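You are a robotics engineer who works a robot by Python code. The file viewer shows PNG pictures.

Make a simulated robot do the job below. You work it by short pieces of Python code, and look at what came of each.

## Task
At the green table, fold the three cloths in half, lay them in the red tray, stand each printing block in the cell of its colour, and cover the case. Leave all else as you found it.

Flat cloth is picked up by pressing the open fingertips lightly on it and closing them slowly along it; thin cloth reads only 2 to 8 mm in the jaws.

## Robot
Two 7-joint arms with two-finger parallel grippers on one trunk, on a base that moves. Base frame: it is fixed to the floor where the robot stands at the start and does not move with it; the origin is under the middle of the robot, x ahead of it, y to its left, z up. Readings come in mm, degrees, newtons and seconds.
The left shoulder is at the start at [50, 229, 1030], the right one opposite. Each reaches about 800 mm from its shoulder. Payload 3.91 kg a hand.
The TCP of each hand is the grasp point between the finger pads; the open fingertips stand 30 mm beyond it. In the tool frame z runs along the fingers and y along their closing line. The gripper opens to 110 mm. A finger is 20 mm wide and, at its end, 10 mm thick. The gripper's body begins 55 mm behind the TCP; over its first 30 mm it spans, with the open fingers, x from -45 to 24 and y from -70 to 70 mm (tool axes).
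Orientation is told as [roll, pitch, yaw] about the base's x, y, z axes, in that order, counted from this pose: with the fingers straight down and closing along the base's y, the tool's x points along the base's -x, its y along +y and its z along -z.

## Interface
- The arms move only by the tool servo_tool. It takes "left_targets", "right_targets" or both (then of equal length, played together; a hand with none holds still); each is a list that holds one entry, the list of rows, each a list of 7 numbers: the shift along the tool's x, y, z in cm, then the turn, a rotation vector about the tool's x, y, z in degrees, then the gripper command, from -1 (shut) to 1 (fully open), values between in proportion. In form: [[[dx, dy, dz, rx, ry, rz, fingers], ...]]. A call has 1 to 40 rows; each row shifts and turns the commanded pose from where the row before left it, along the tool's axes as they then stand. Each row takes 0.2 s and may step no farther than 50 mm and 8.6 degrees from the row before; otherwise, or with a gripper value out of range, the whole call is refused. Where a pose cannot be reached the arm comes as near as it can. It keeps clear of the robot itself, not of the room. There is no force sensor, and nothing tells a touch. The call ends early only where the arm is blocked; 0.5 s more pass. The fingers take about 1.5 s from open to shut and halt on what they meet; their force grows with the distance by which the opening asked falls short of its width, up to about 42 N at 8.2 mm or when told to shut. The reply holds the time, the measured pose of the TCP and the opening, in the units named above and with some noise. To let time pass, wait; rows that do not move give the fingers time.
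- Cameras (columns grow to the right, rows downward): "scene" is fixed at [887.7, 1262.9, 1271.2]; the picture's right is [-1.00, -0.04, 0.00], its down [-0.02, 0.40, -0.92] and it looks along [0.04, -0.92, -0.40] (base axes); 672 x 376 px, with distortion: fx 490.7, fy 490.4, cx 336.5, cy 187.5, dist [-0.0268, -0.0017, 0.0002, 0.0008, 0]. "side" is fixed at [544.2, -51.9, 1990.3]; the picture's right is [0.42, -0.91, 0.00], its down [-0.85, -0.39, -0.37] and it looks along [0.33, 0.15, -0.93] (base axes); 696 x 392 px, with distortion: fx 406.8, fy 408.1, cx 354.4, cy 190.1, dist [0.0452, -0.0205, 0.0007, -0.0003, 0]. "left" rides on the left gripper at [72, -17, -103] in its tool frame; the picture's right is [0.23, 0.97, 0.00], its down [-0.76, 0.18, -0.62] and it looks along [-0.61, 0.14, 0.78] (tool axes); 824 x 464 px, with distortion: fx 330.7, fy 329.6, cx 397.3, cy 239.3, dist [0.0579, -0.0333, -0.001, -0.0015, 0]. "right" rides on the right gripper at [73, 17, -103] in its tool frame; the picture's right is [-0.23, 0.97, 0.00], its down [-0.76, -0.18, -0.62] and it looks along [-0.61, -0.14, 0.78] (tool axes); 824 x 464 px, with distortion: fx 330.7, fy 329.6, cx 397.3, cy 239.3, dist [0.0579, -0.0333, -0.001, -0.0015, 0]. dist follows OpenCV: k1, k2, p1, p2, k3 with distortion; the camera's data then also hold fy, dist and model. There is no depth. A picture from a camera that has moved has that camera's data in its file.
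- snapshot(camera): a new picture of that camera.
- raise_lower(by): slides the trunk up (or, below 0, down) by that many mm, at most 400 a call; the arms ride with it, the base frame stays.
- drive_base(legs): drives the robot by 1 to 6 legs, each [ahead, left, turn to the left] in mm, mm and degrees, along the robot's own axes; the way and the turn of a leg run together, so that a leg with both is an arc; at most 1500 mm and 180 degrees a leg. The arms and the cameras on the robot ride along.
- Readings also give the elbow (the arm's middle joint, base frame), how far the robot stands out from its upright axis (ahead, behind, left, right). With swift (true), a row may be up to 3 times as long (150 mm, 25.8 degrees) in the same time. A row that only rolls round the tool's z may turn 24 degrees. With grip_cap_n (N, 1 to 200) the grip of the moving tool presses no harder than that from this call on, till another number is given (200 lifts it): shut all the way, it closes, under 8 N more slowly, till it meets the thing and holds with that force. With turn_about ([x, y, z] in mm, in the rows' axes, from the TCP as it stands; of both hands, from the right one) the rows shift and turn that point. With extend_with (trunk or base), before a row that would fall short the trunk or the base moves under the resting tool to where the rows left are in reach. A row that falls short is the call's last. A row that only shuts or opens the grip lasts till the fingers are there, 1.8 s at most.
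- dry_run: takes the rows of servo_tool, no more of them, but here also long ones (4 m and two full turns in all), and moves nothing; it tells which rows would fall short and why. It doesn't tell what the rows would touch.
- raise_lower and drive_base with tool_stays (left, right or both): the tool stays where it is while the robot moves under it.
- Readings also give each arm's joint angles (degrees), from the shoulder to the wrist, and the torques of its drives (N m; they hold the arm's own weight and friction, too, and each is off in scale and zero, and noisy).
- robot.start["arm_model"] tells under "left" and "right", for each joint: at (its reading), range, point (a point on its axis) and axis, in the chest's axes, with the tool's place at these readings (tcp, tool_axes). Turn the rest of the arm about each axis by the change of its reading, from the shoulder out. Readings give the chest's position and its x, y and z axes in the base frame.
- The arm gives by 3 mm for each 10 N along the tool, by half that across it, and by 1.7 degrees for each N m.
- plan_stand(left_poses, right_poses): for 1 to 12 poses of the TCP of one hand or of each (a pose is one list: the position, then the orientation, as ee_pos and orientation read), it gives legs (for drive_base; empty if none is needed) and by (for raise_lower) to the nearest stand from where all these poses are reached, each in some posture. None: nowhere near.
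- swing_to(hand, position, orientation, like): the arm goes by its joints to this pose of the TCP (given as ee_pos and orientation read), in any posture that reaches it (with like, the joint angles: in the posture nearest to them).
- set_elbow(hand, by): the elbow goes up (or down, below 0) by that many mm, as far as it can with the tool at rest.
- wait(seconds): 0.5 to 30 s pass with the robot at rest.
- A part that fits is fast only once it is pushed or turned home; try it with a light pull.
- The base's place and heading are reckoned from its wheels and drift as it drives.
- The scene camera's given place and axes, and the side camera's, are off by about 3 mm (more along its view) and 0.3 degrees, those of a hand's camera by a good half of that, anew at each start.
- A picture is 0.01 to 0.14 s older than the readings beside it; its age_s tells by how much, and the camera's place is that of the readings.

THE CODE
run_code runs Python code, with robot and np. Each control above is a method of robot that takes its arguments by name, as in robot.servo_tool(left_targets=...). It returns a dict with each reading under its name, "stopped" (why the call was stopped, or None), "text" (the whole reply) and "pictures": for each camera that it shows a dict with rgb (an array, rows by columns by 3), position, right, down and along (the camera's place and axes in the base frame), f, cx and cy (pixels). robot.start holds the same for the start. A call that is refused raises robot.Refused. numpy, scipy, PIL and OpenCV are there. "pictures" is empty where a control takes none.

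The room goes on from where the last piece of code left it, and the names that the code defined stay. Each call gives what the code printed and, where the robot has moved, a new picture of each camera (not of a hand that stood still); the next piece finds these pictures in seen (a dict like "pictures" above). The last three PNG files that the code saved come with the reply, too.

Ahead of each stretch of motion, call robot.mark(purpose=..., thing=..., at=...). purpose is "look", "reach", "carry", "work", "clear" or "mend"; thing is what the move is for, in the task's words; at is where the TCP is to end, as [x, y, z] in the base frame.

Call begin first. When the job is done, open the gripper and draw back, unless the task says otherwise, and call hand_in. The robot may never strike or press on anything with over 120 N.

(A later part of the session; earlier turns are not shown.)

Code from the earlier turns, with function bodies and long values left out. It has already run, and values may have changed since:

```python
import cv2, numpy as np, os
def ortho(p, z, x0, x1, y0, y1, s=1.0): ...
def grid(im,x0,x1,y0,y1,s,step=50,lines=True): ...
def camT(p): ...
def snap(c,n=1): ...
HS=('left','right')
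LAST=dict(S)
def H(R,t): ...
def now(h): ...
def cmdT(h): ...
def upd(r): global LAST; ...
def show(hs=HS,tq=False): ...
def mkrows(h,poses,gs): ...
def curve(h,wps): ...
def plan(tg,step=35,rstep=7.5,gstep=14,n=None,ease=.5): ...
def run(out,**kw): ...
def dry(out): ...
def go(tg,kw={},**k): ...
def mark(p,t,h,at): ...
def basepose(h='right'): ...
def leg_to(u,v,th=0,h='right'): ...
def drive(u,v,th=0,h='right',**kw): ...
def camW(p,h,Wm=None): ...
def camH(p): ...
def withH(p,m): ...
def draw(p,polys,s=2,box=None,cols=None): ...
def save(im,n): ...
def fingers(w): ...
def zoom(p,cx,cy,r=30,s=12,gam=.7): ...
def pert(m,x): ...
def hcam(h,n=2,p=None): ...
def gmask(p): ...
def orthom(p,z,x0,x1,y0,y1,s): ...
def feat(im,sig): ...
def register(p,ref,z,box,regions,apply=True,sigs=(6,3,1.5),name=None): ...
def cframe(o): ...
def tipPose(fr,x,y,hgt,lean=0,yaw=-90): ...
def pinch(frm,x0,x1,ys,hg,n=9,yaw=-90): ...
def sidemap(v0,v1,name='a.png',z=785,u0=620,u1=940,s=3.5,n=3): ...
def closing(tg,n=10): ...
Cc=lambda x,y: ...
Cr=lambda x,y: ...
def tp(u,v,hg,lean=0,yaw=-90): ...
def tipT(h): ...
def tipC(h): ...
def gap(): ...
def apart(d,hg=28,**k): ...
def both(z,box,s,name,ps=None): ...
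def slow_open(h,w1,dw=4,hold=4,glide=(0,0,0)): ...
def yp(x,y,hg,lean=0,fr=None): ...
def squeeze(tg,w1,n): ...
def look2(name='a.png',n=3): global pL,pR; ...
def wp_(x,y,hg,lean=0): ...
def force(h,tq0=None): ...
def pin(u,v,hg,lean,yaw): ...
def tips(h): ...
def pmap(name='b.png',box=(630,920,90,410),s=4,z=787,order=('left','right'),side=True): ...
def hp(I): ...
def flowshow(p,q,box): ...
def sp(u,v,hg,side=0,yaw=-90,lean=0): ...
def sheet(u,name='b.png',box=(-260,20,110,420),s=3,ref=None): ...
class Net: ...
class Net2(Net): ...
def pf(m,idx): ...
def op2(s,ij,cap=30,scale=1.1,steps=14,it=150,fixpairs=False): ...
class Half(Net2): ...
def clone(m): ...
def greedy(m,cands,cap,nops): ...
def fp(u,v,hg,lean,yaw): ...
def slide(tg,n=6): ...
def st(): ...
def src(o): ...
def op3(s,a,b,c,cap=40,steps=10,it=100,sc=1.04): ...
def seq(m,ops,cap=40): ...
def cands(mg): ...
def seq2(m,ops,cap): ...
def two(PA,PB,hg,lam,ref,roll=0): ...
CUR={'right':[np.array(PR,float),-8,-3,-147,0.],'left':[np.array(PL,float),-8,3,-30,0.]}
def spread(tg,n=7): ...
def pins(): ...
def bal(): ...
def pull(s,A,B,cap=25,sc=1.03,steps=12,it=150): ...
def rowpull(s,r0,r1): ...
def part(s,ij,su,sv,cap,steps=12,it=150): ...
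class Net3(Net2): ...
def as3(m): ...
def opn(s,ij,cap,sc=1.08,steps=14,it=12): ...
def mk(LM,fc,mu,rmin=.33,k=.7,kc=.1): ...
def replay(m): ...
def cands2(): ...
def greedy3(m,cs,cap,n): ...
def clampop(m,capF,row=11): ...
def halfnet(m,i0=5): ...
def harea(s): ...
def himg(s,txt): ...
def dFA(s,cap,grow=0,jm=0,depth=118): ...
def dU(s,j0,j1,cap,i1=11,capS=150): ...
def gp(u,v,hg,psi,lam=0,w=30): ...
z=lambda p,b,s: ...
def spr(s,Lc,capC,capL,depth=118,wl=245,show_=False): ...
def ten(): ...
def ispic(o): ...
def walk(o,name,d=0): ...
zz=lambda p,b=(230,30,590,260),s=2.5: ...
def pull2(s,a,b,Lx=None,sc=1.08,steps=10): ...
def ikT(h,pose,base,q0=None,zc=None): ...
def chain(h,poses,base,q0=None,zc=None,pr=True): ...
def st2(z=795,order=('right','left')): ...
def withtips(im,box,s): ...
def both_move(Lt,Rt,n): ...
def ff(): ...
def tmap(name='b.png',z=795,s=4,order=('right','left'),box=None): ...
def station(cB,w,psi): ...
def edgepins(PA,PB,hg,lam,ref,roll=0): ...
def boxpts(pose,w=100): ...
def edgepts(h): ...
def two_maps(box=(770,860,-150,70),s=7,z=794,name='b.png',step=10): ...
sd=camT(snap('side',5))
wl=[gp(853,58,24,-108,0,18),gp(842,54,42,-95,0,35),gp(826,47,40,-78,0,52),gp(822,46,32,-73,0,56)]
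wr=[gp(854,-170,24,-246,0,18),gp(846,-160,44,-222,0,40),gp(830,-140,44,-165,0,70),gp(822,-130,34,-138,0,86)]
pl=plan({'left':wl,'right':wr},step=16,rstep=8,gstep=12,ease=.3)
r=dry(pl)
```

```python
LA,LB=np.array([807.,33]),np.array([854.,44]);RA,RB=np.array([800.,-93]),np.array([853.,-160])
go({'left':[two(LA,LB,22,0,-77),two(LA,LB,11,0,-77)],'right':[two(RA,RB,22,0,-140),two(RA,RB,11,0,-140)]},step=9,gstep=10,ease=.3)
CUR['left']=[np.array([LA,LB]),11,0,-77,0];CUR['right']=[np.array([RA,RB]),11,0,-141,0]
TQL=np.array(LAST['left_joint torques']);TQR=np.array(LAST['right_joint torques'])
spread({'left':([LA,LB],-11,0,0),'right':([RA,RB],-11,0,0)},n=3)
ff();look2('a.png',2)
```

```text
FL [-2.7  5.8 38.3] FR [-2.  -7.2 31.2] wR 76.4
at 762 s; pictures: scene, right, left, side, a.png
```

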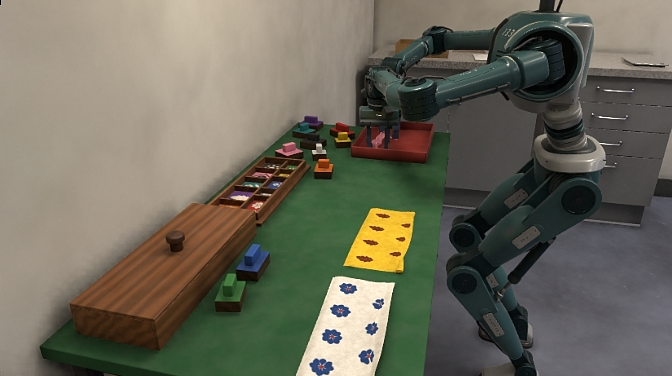

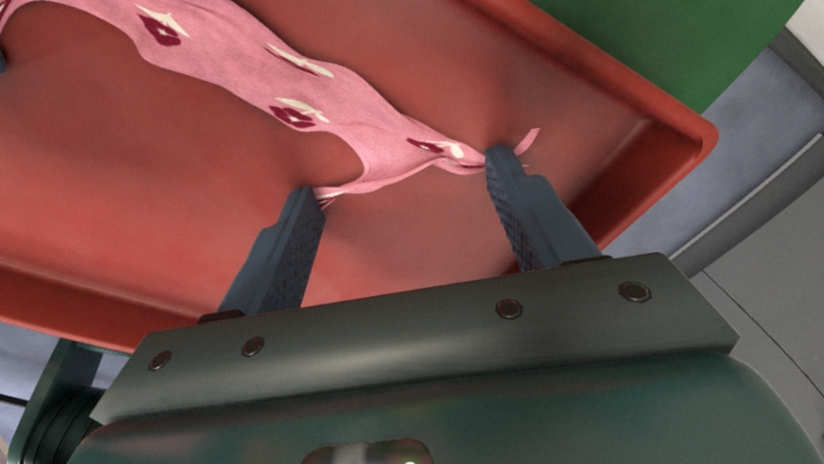

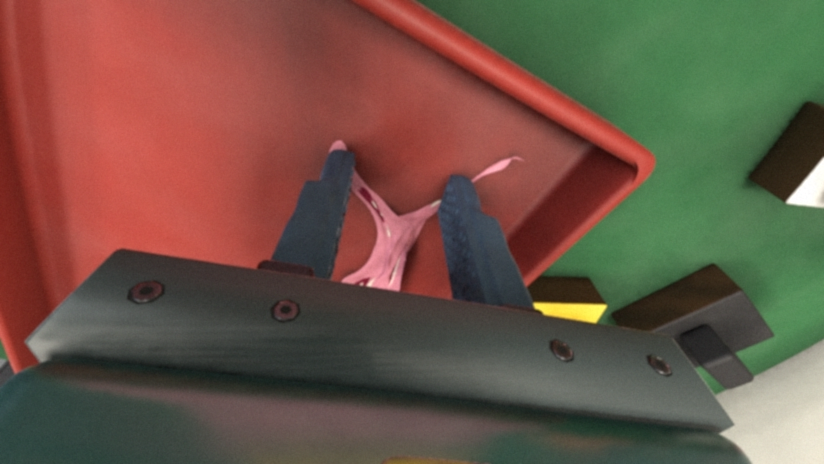

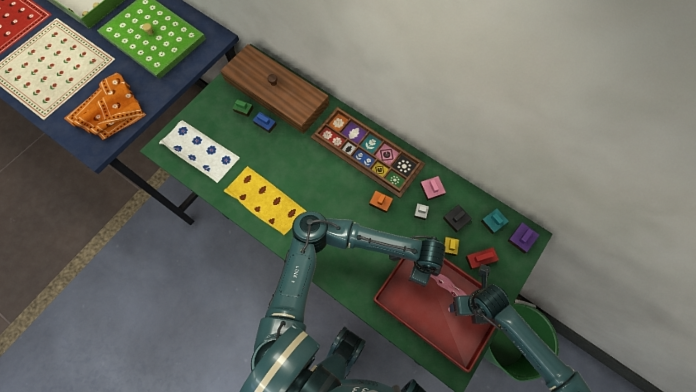

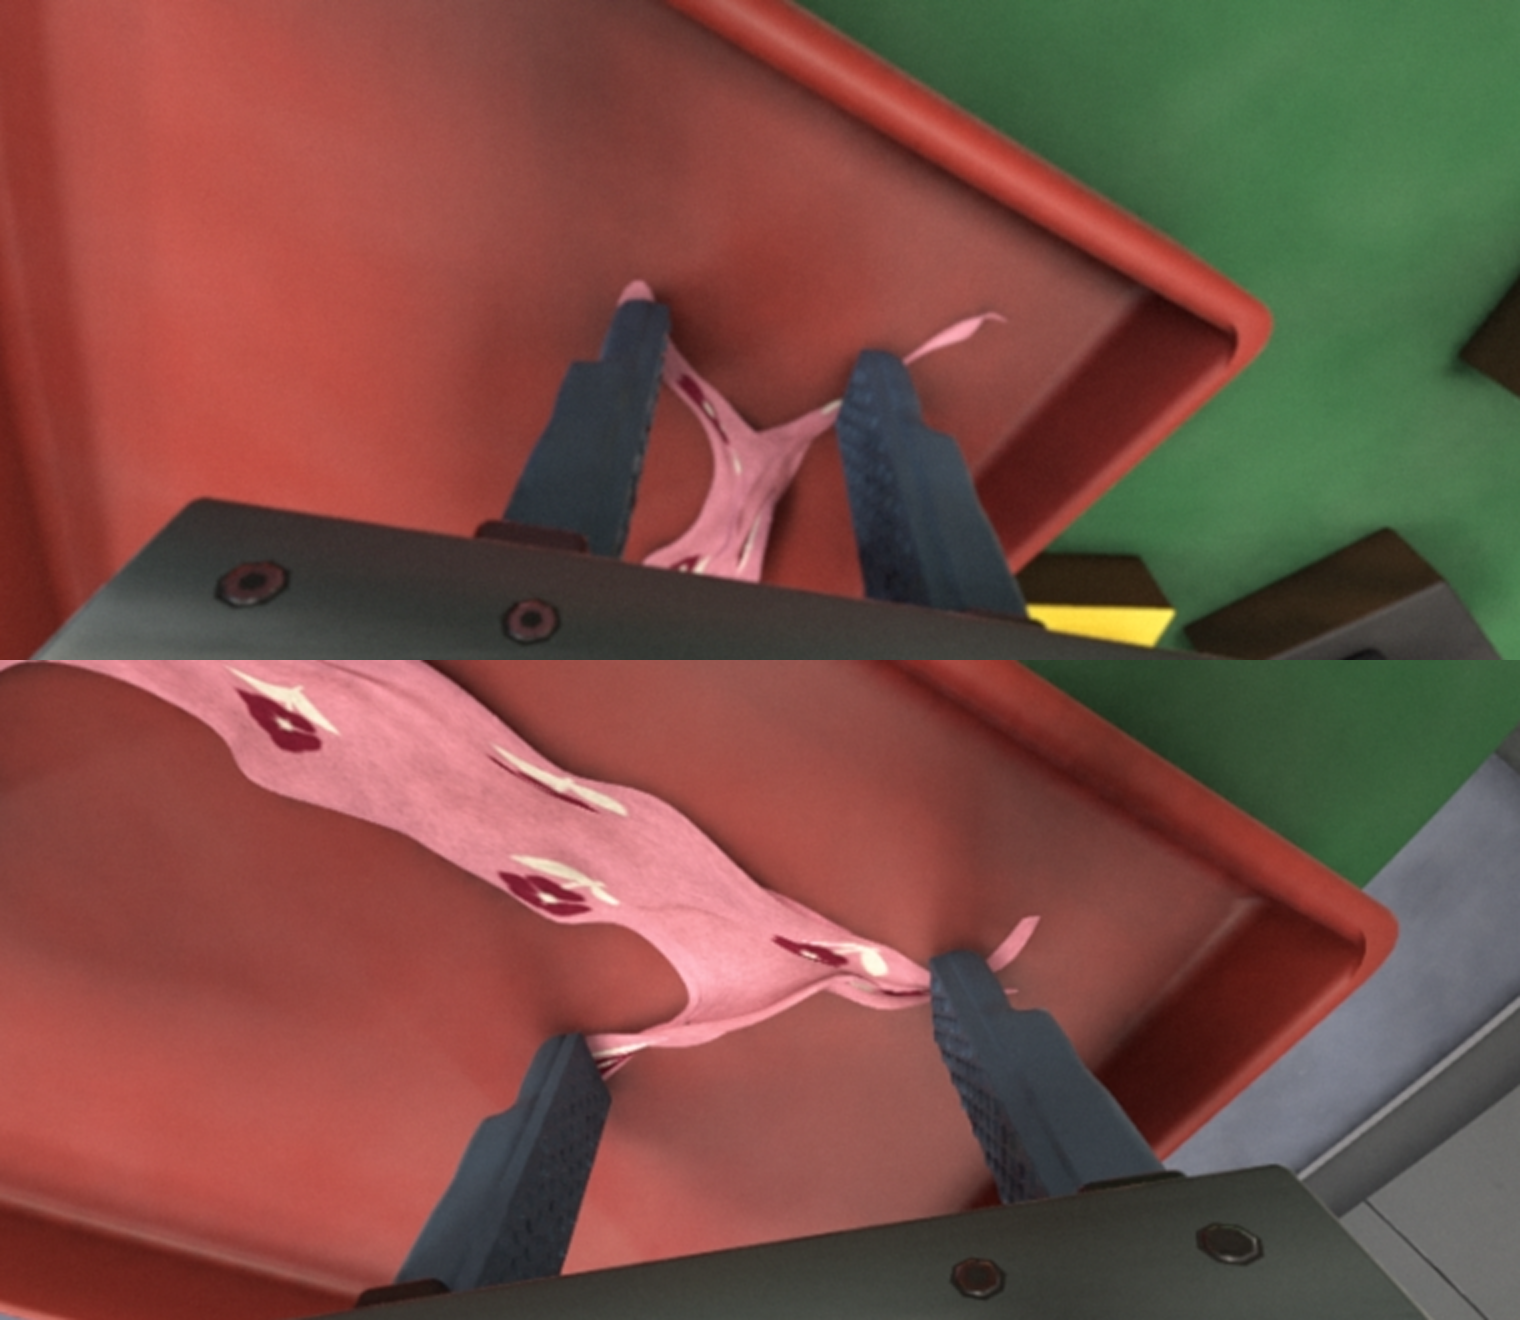

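```python
mark('mend','pink cloth: spread it square','left',[798,50,805])
spread({'left':([(772,42),LB+[-2,0]],-11,0,0),'right':([(768,-135),RB+[-2,-2]],-11,0,0)},n=8)
ff();look2('a.png',2);tmap('b.png',794,5,order=('left','right'))
```

```text
FL [ 8.9 -2.5 37. ] FR [ 2.2  8.4 26.7] wR 78.4
at 765 s; pictures: scene, right, left, side, a.png, b.png
```

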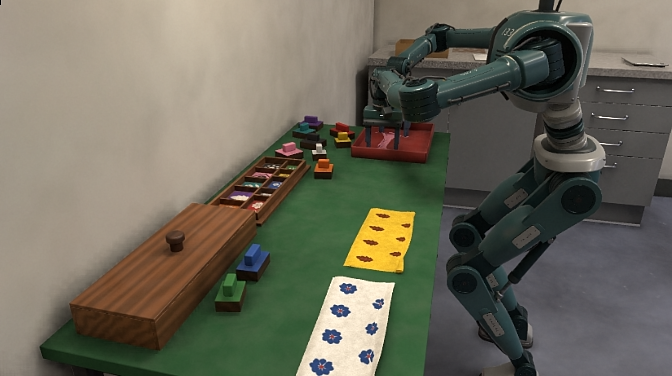

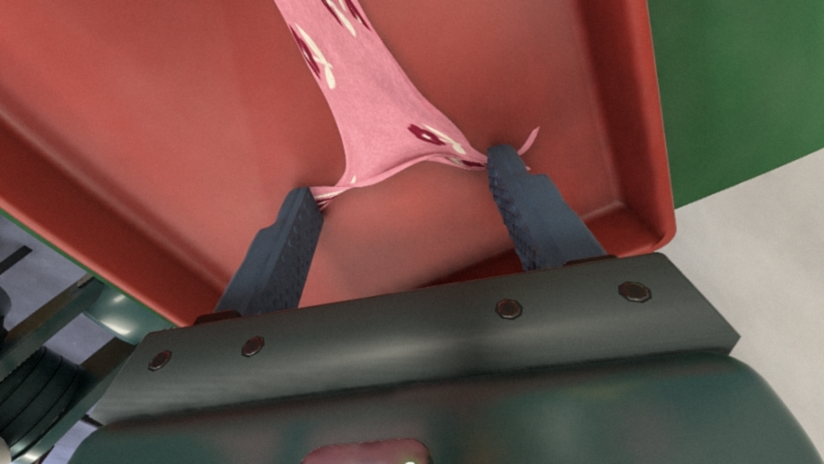

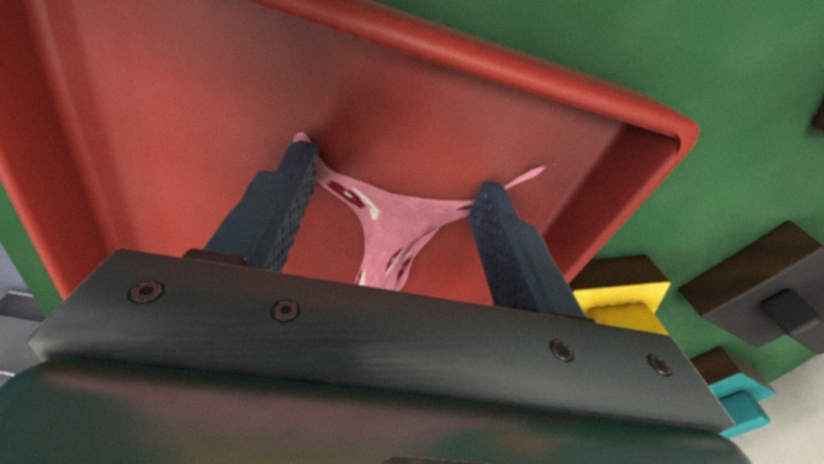

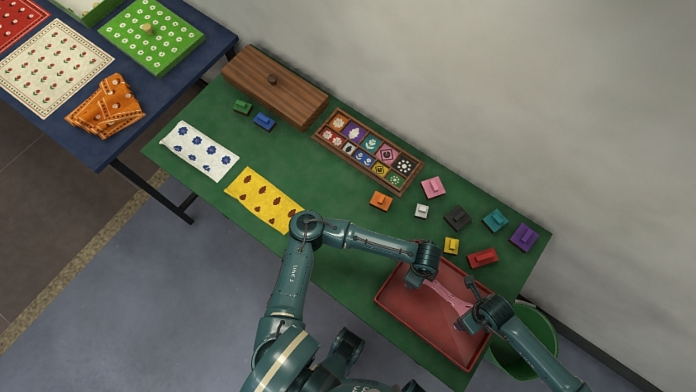

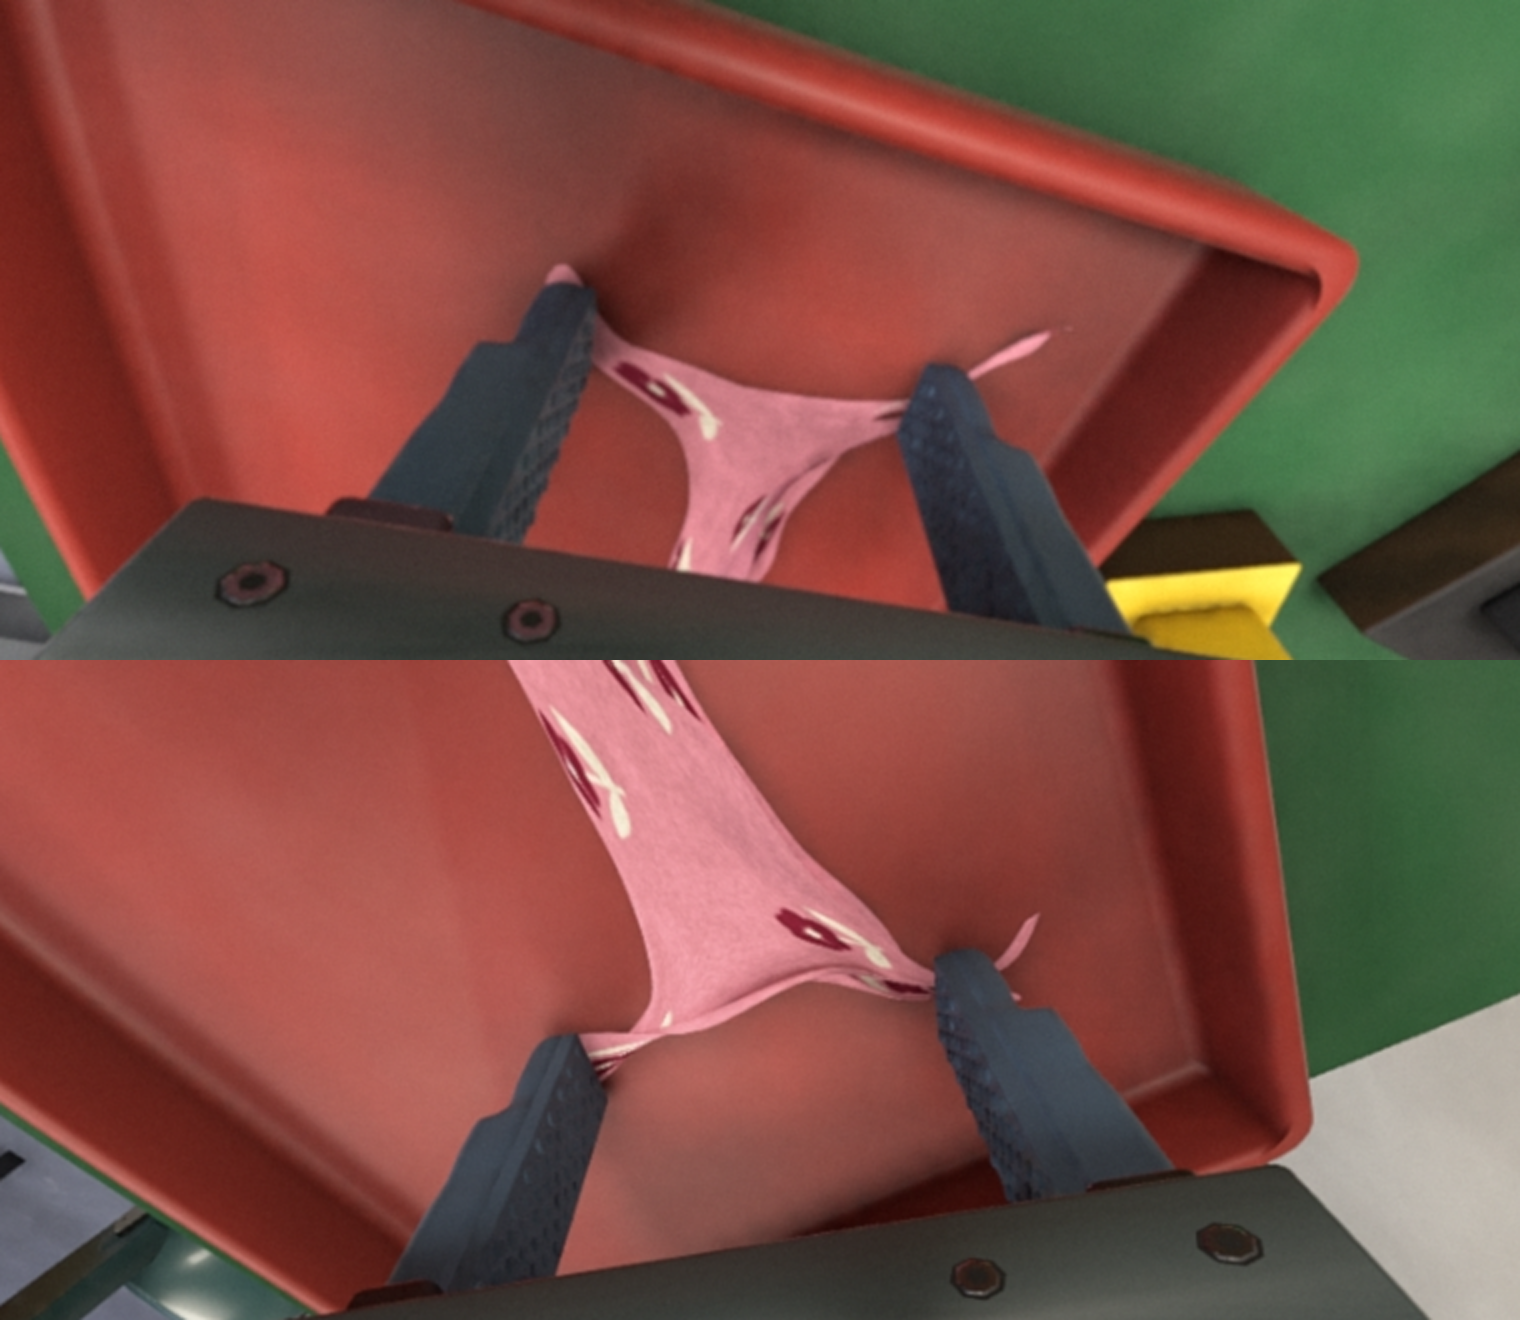

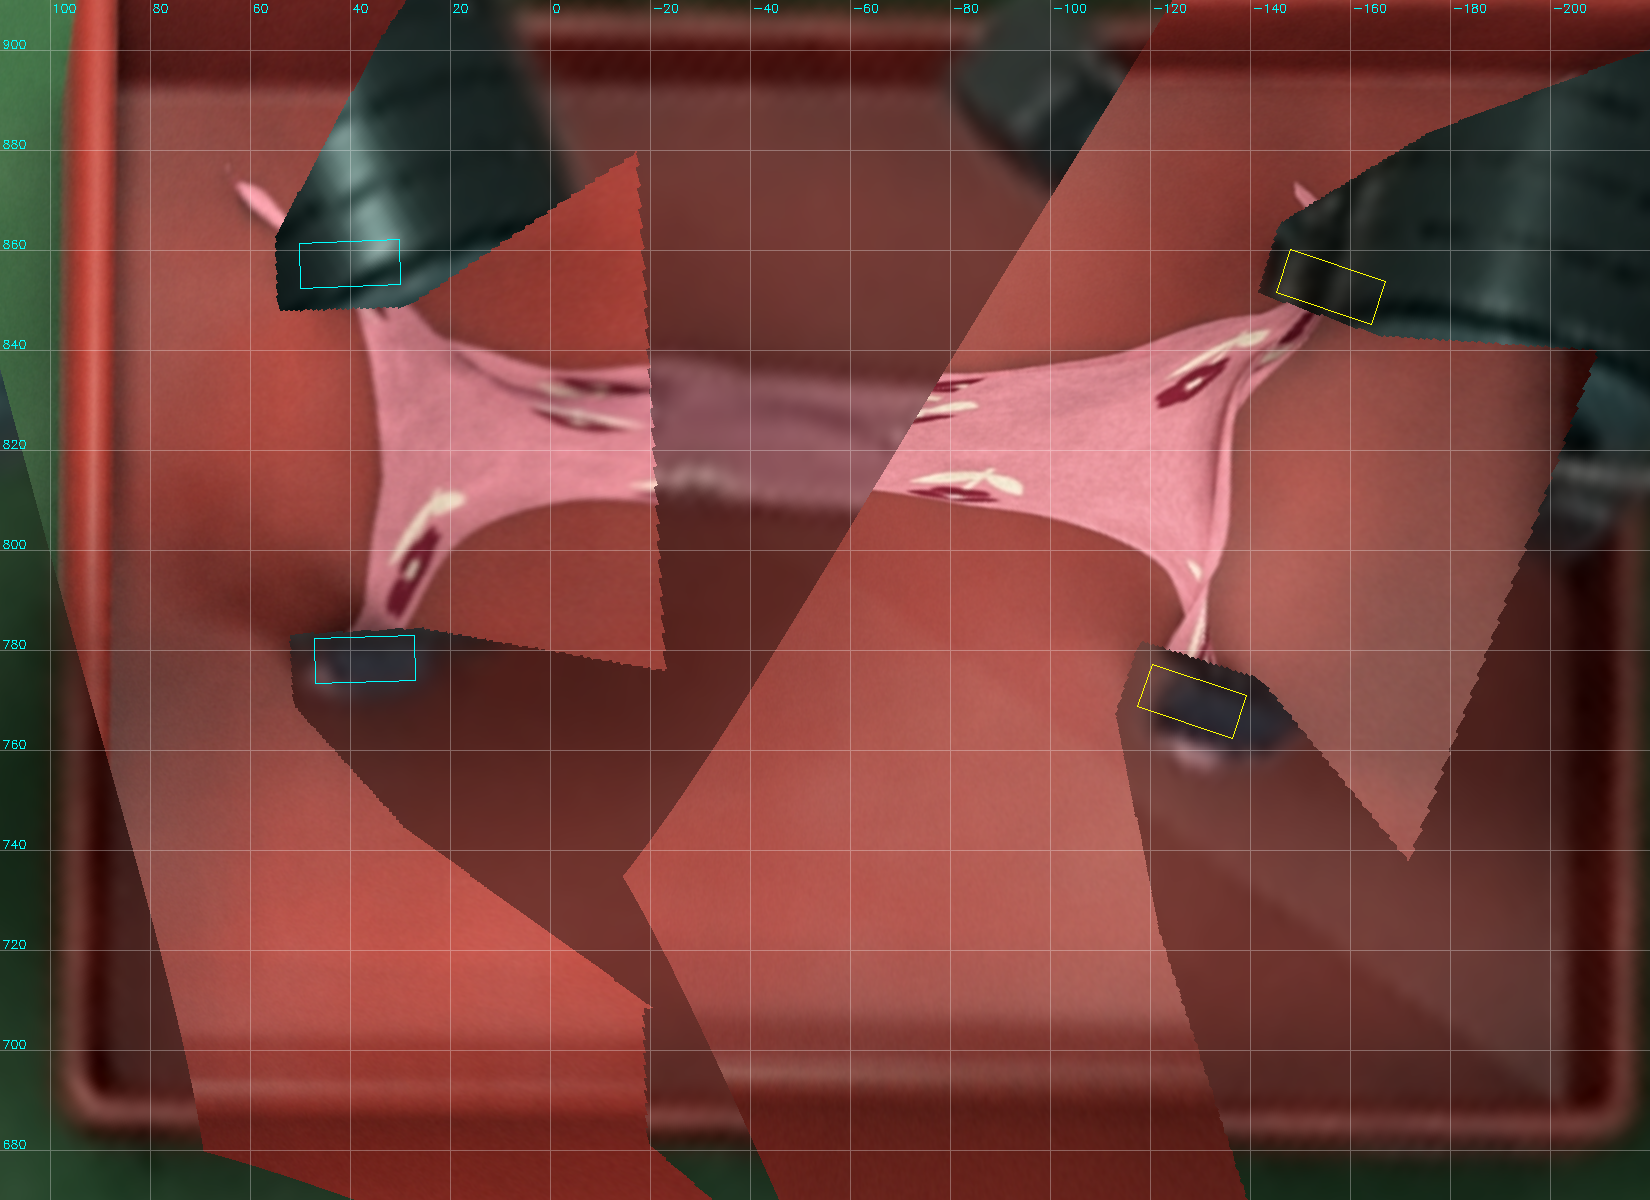

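```python
spread({'left':([(753,52),(852,47)],-12,0,0),'right':([(750,-162),(851,-166)],-12,0,0)},n=6)
ff();look2('a.png',2);tmap('b.png',794,5,order=('left','right'))
```

```text
FL [ 6.2 -8.3 38.4] FR [ 3.3 14.4 27.4] wR 91.3
at 766 s; pictures: scene, right, left, side, a.png, b.png
```

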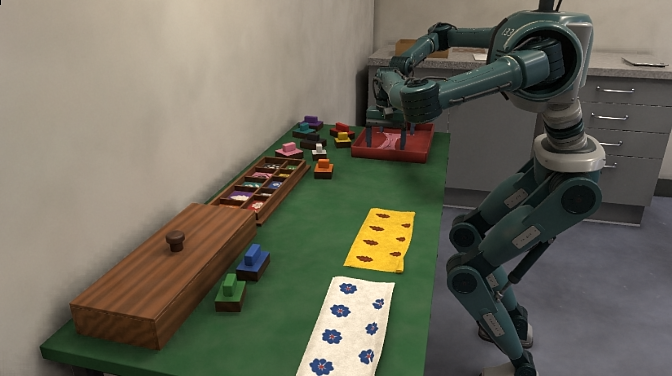

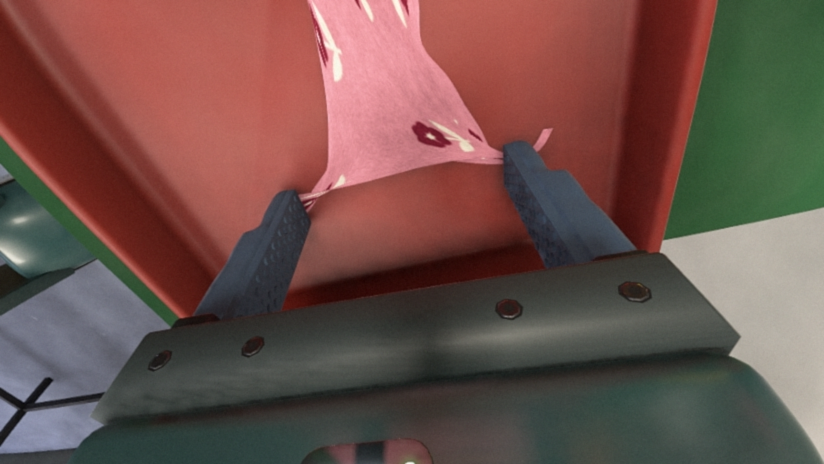

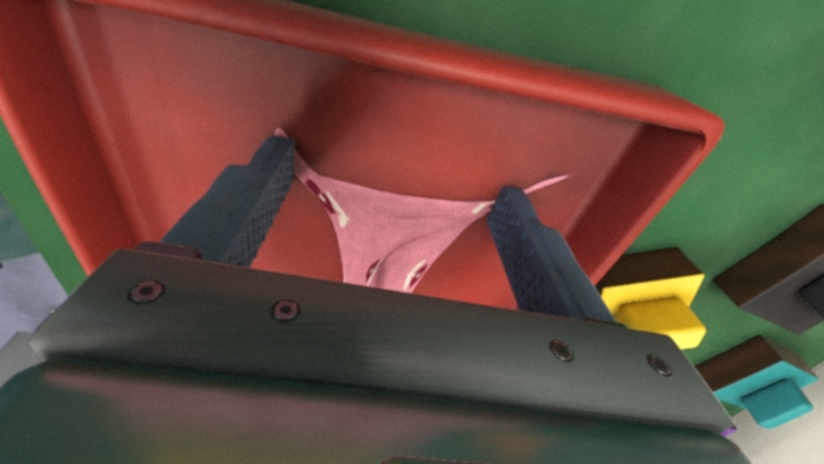

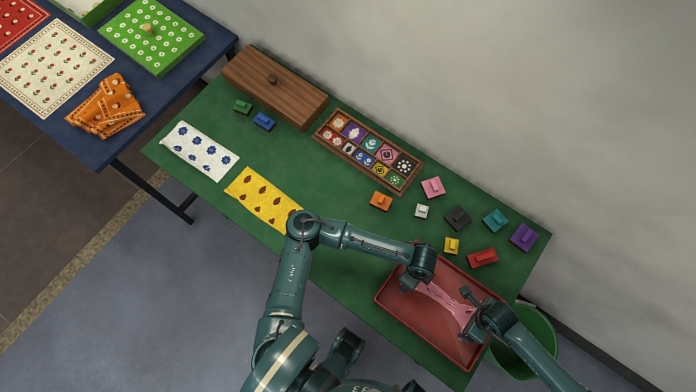

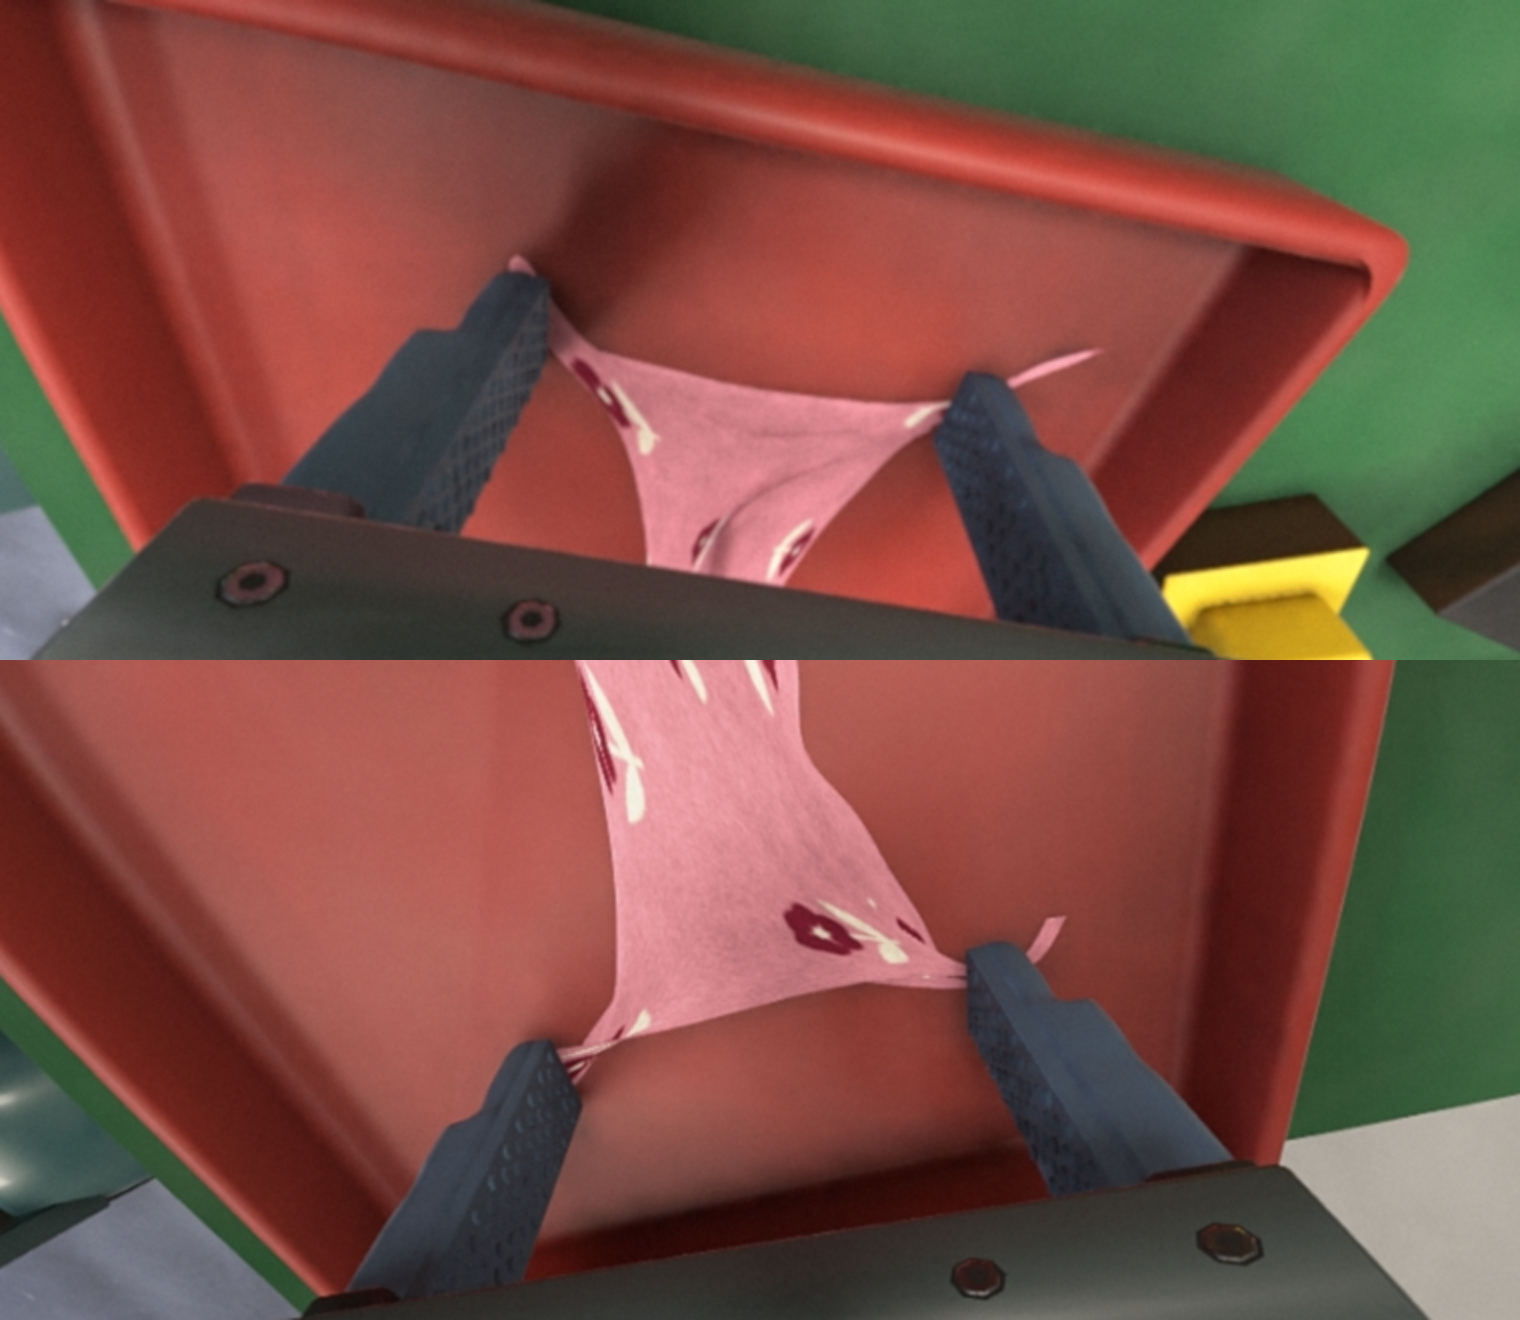

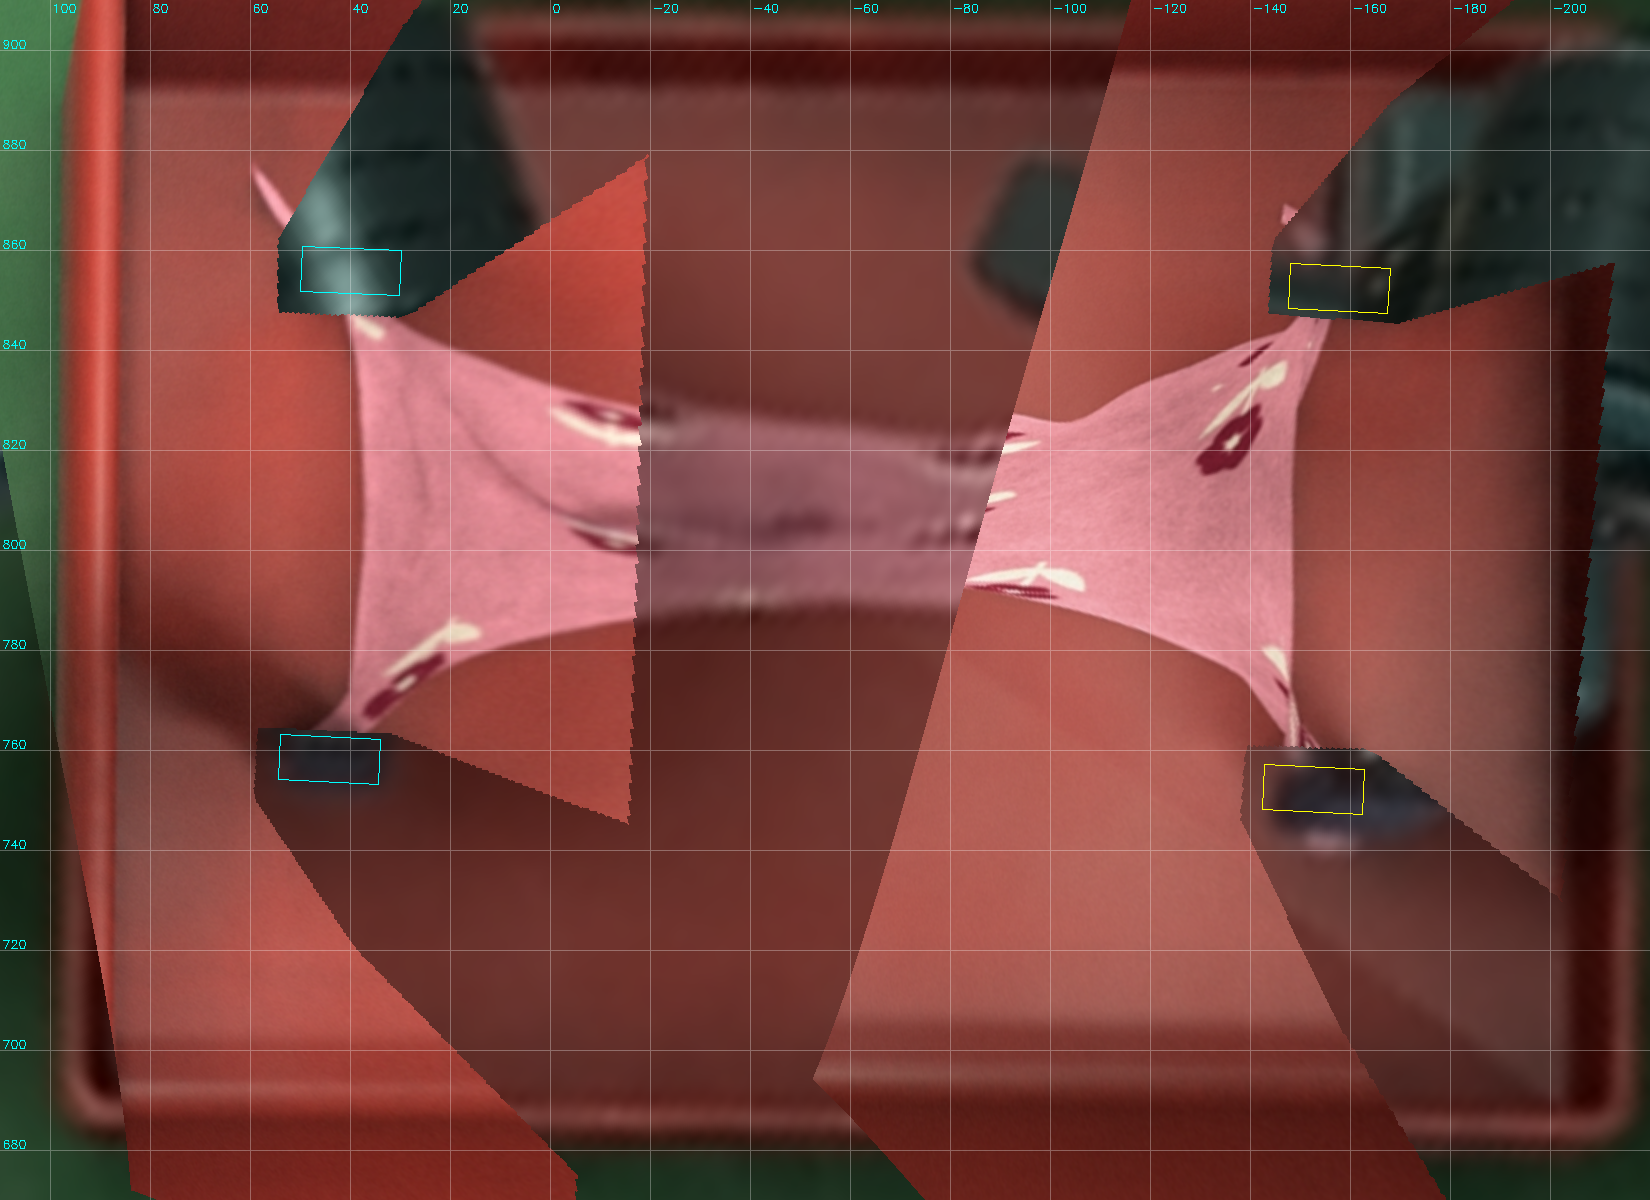

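```python
spread({'left':([(741,56),(853,49)],-12.5,0,-.0),'right':([(738,-170),(852,-169)],-12.5,0,0)},n=5)
ff();look2('a.png',2);tmap('b.png',794,5,order=('left','right'))
```

```text
FL [  5.2 -11.1  38.3] FR [ 6.6 16.7 27.8] wR 104.0
at 768 s; pictures: scene, right, left, side, a.png, b.png
```

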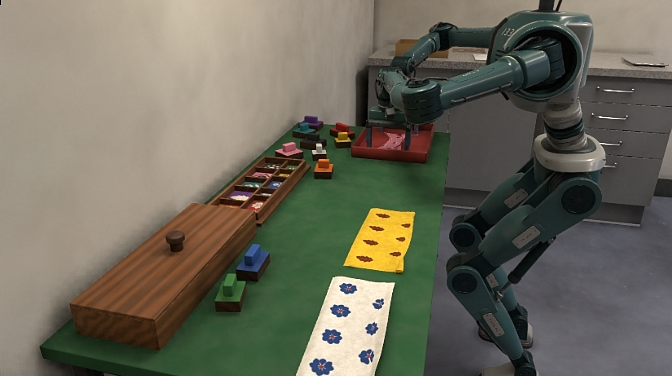

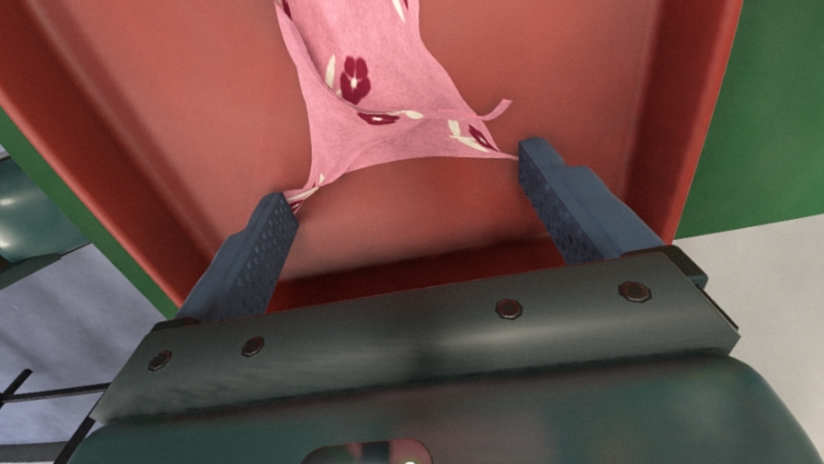

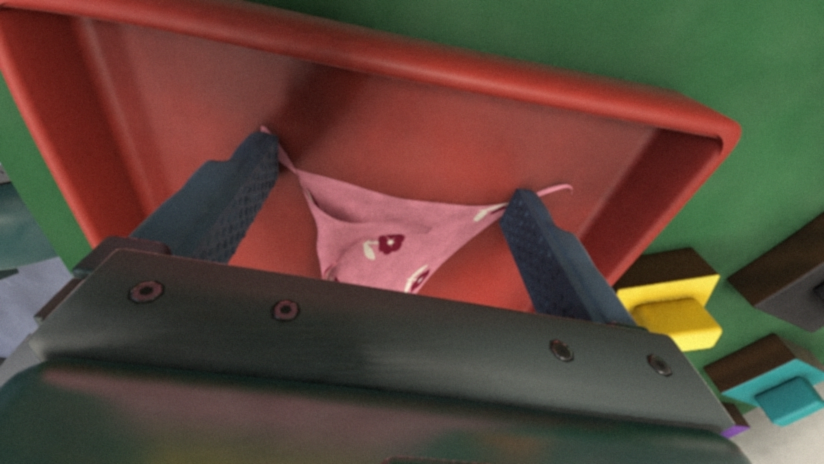

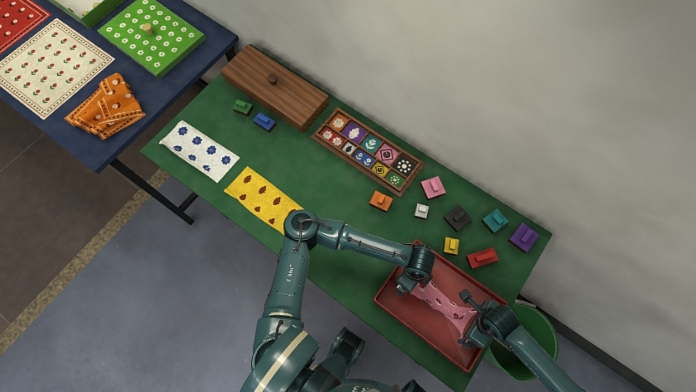

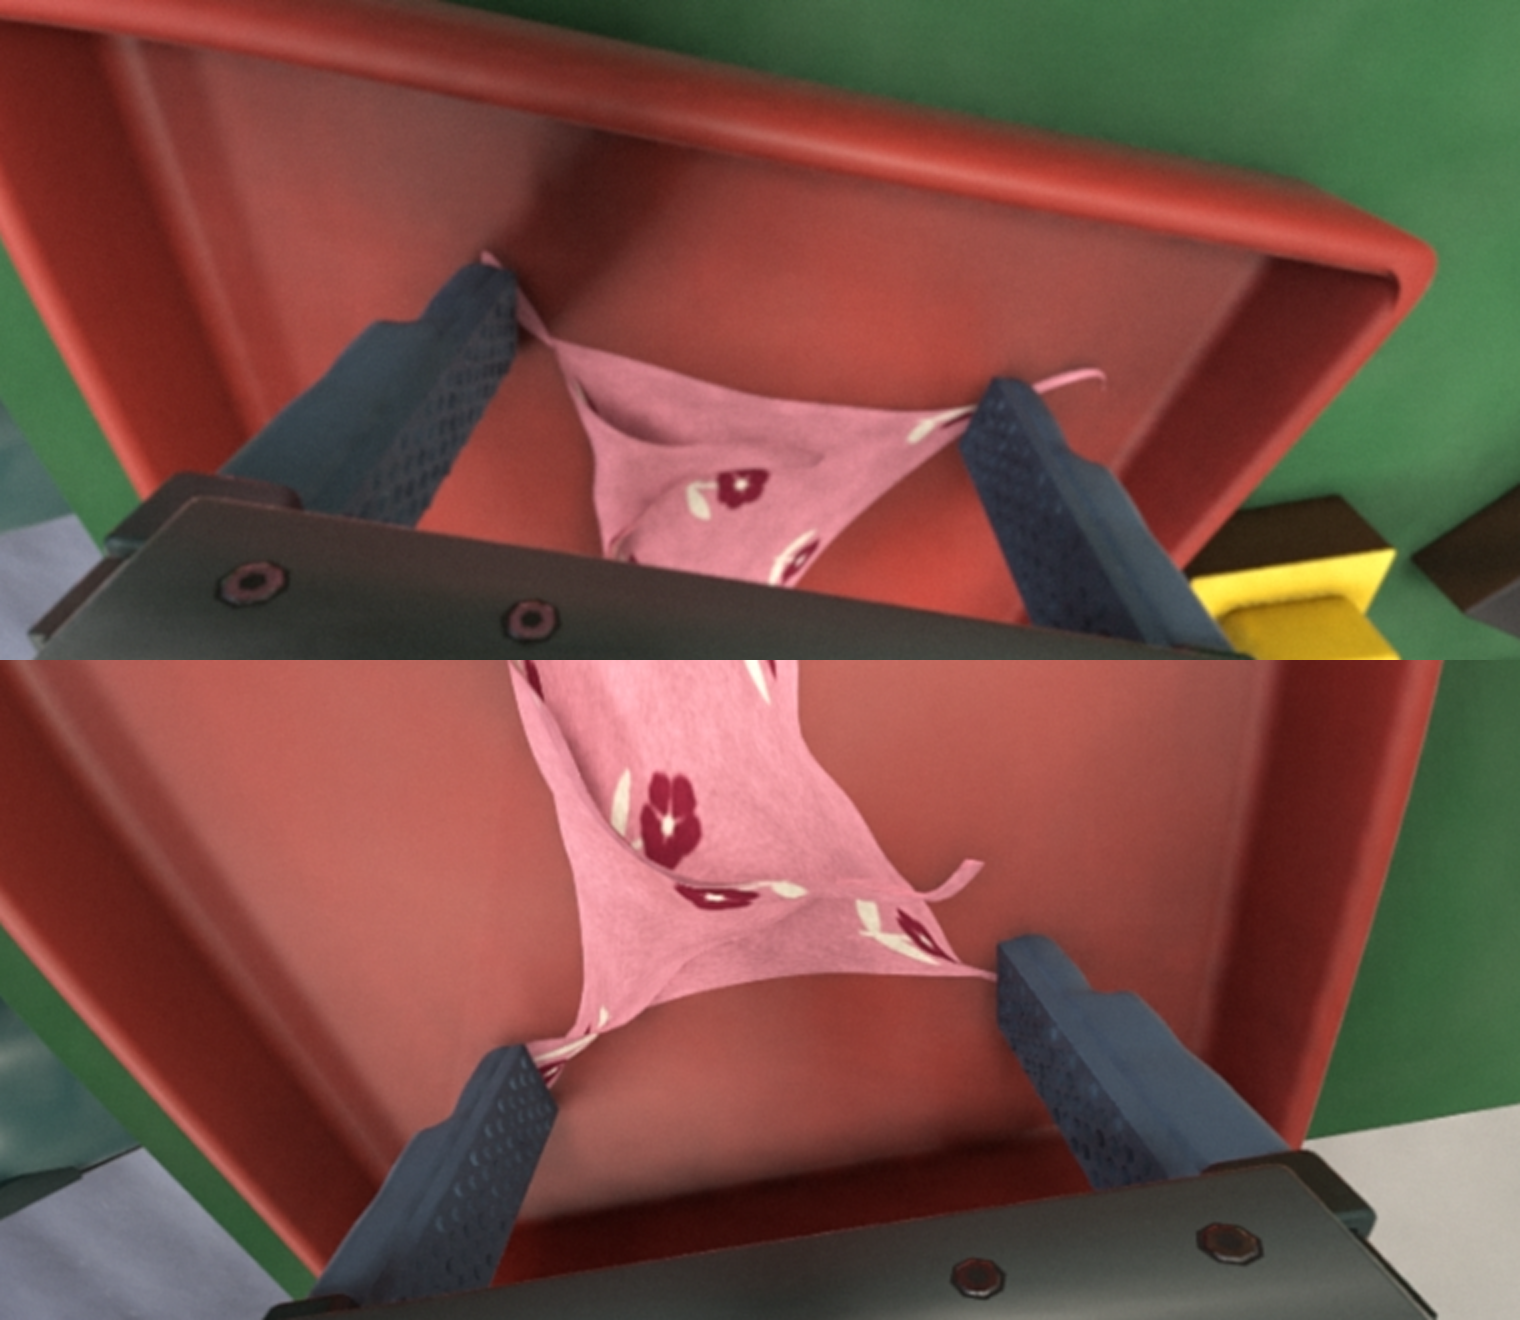

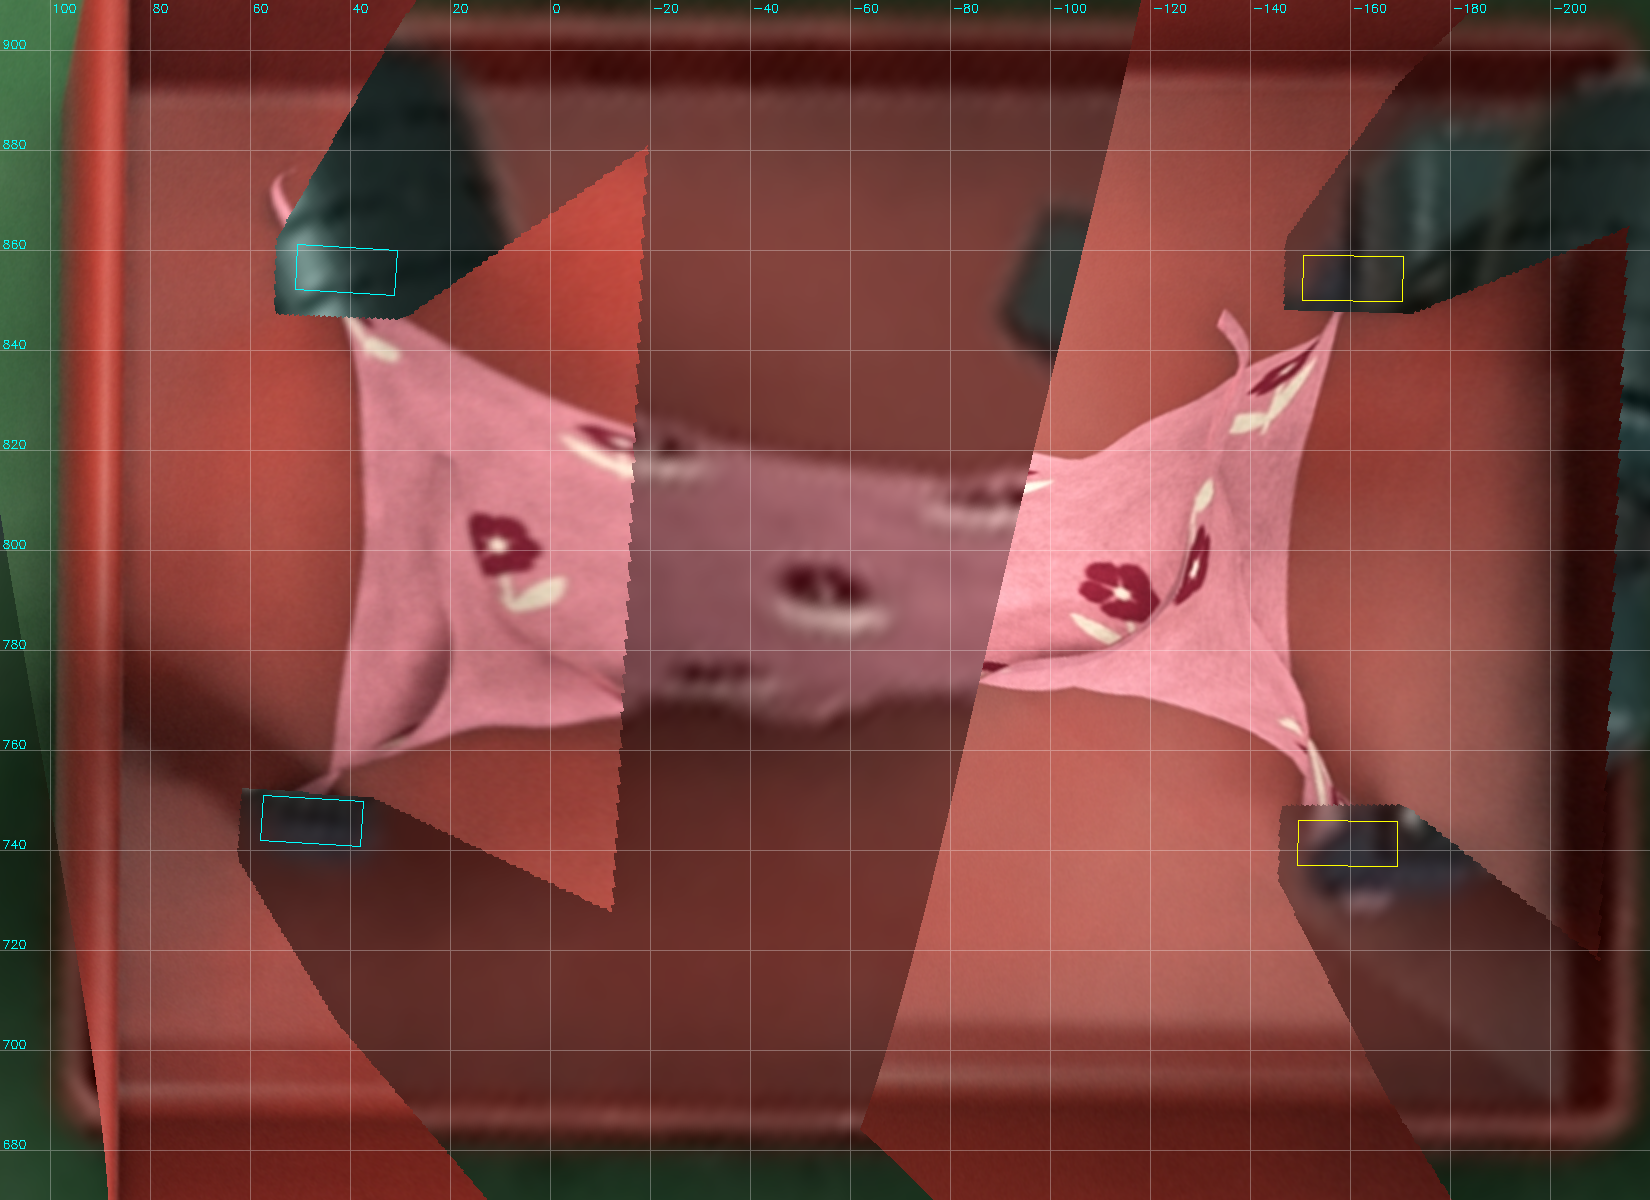

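```python
a={h:sorted([np.mean(q,0)[:2] for q in tips(h)],key=lambda x:x[0]) for h in HS};print(a)
def shrink(P,d): 
    P=np.array(P,float);e=(P[1]-P[0])/np.linalg.norm(P[1]-P[0]);return P+np.array([e*d,-e*d])
L0,R0_=np.array(a['left']),np.array(a['right'])
L1,R1=shrink(L0,4)+[0,-7],shrink(R0_,4)+[0,7]
spread({'left':(L1,0,0,0),'right':(R1,0,0,0)},n=3)
go({'left':[two(*L1,12,0,-90),two(*L1,26,0,-90),gp(787,32,32,-100,0,66)],'right':[two(*R1,12,0,-90),two(*R1,26,0,-90),gp(796,-143,32,-82,0,88)]},step=12,gstep=12,ease=.3)
look2('a.png',3);tmap('b.png',794,5,order=('left','right'))
```

```text
{'left': [array([745.8,  47.6]), array([855.9,  40.7])], 'right': [array([ 741.2, -159.6]), array([ 854.2, -160.6])]}
at 771 s; pictures: scene, right, left, side, a.png, b.png
```

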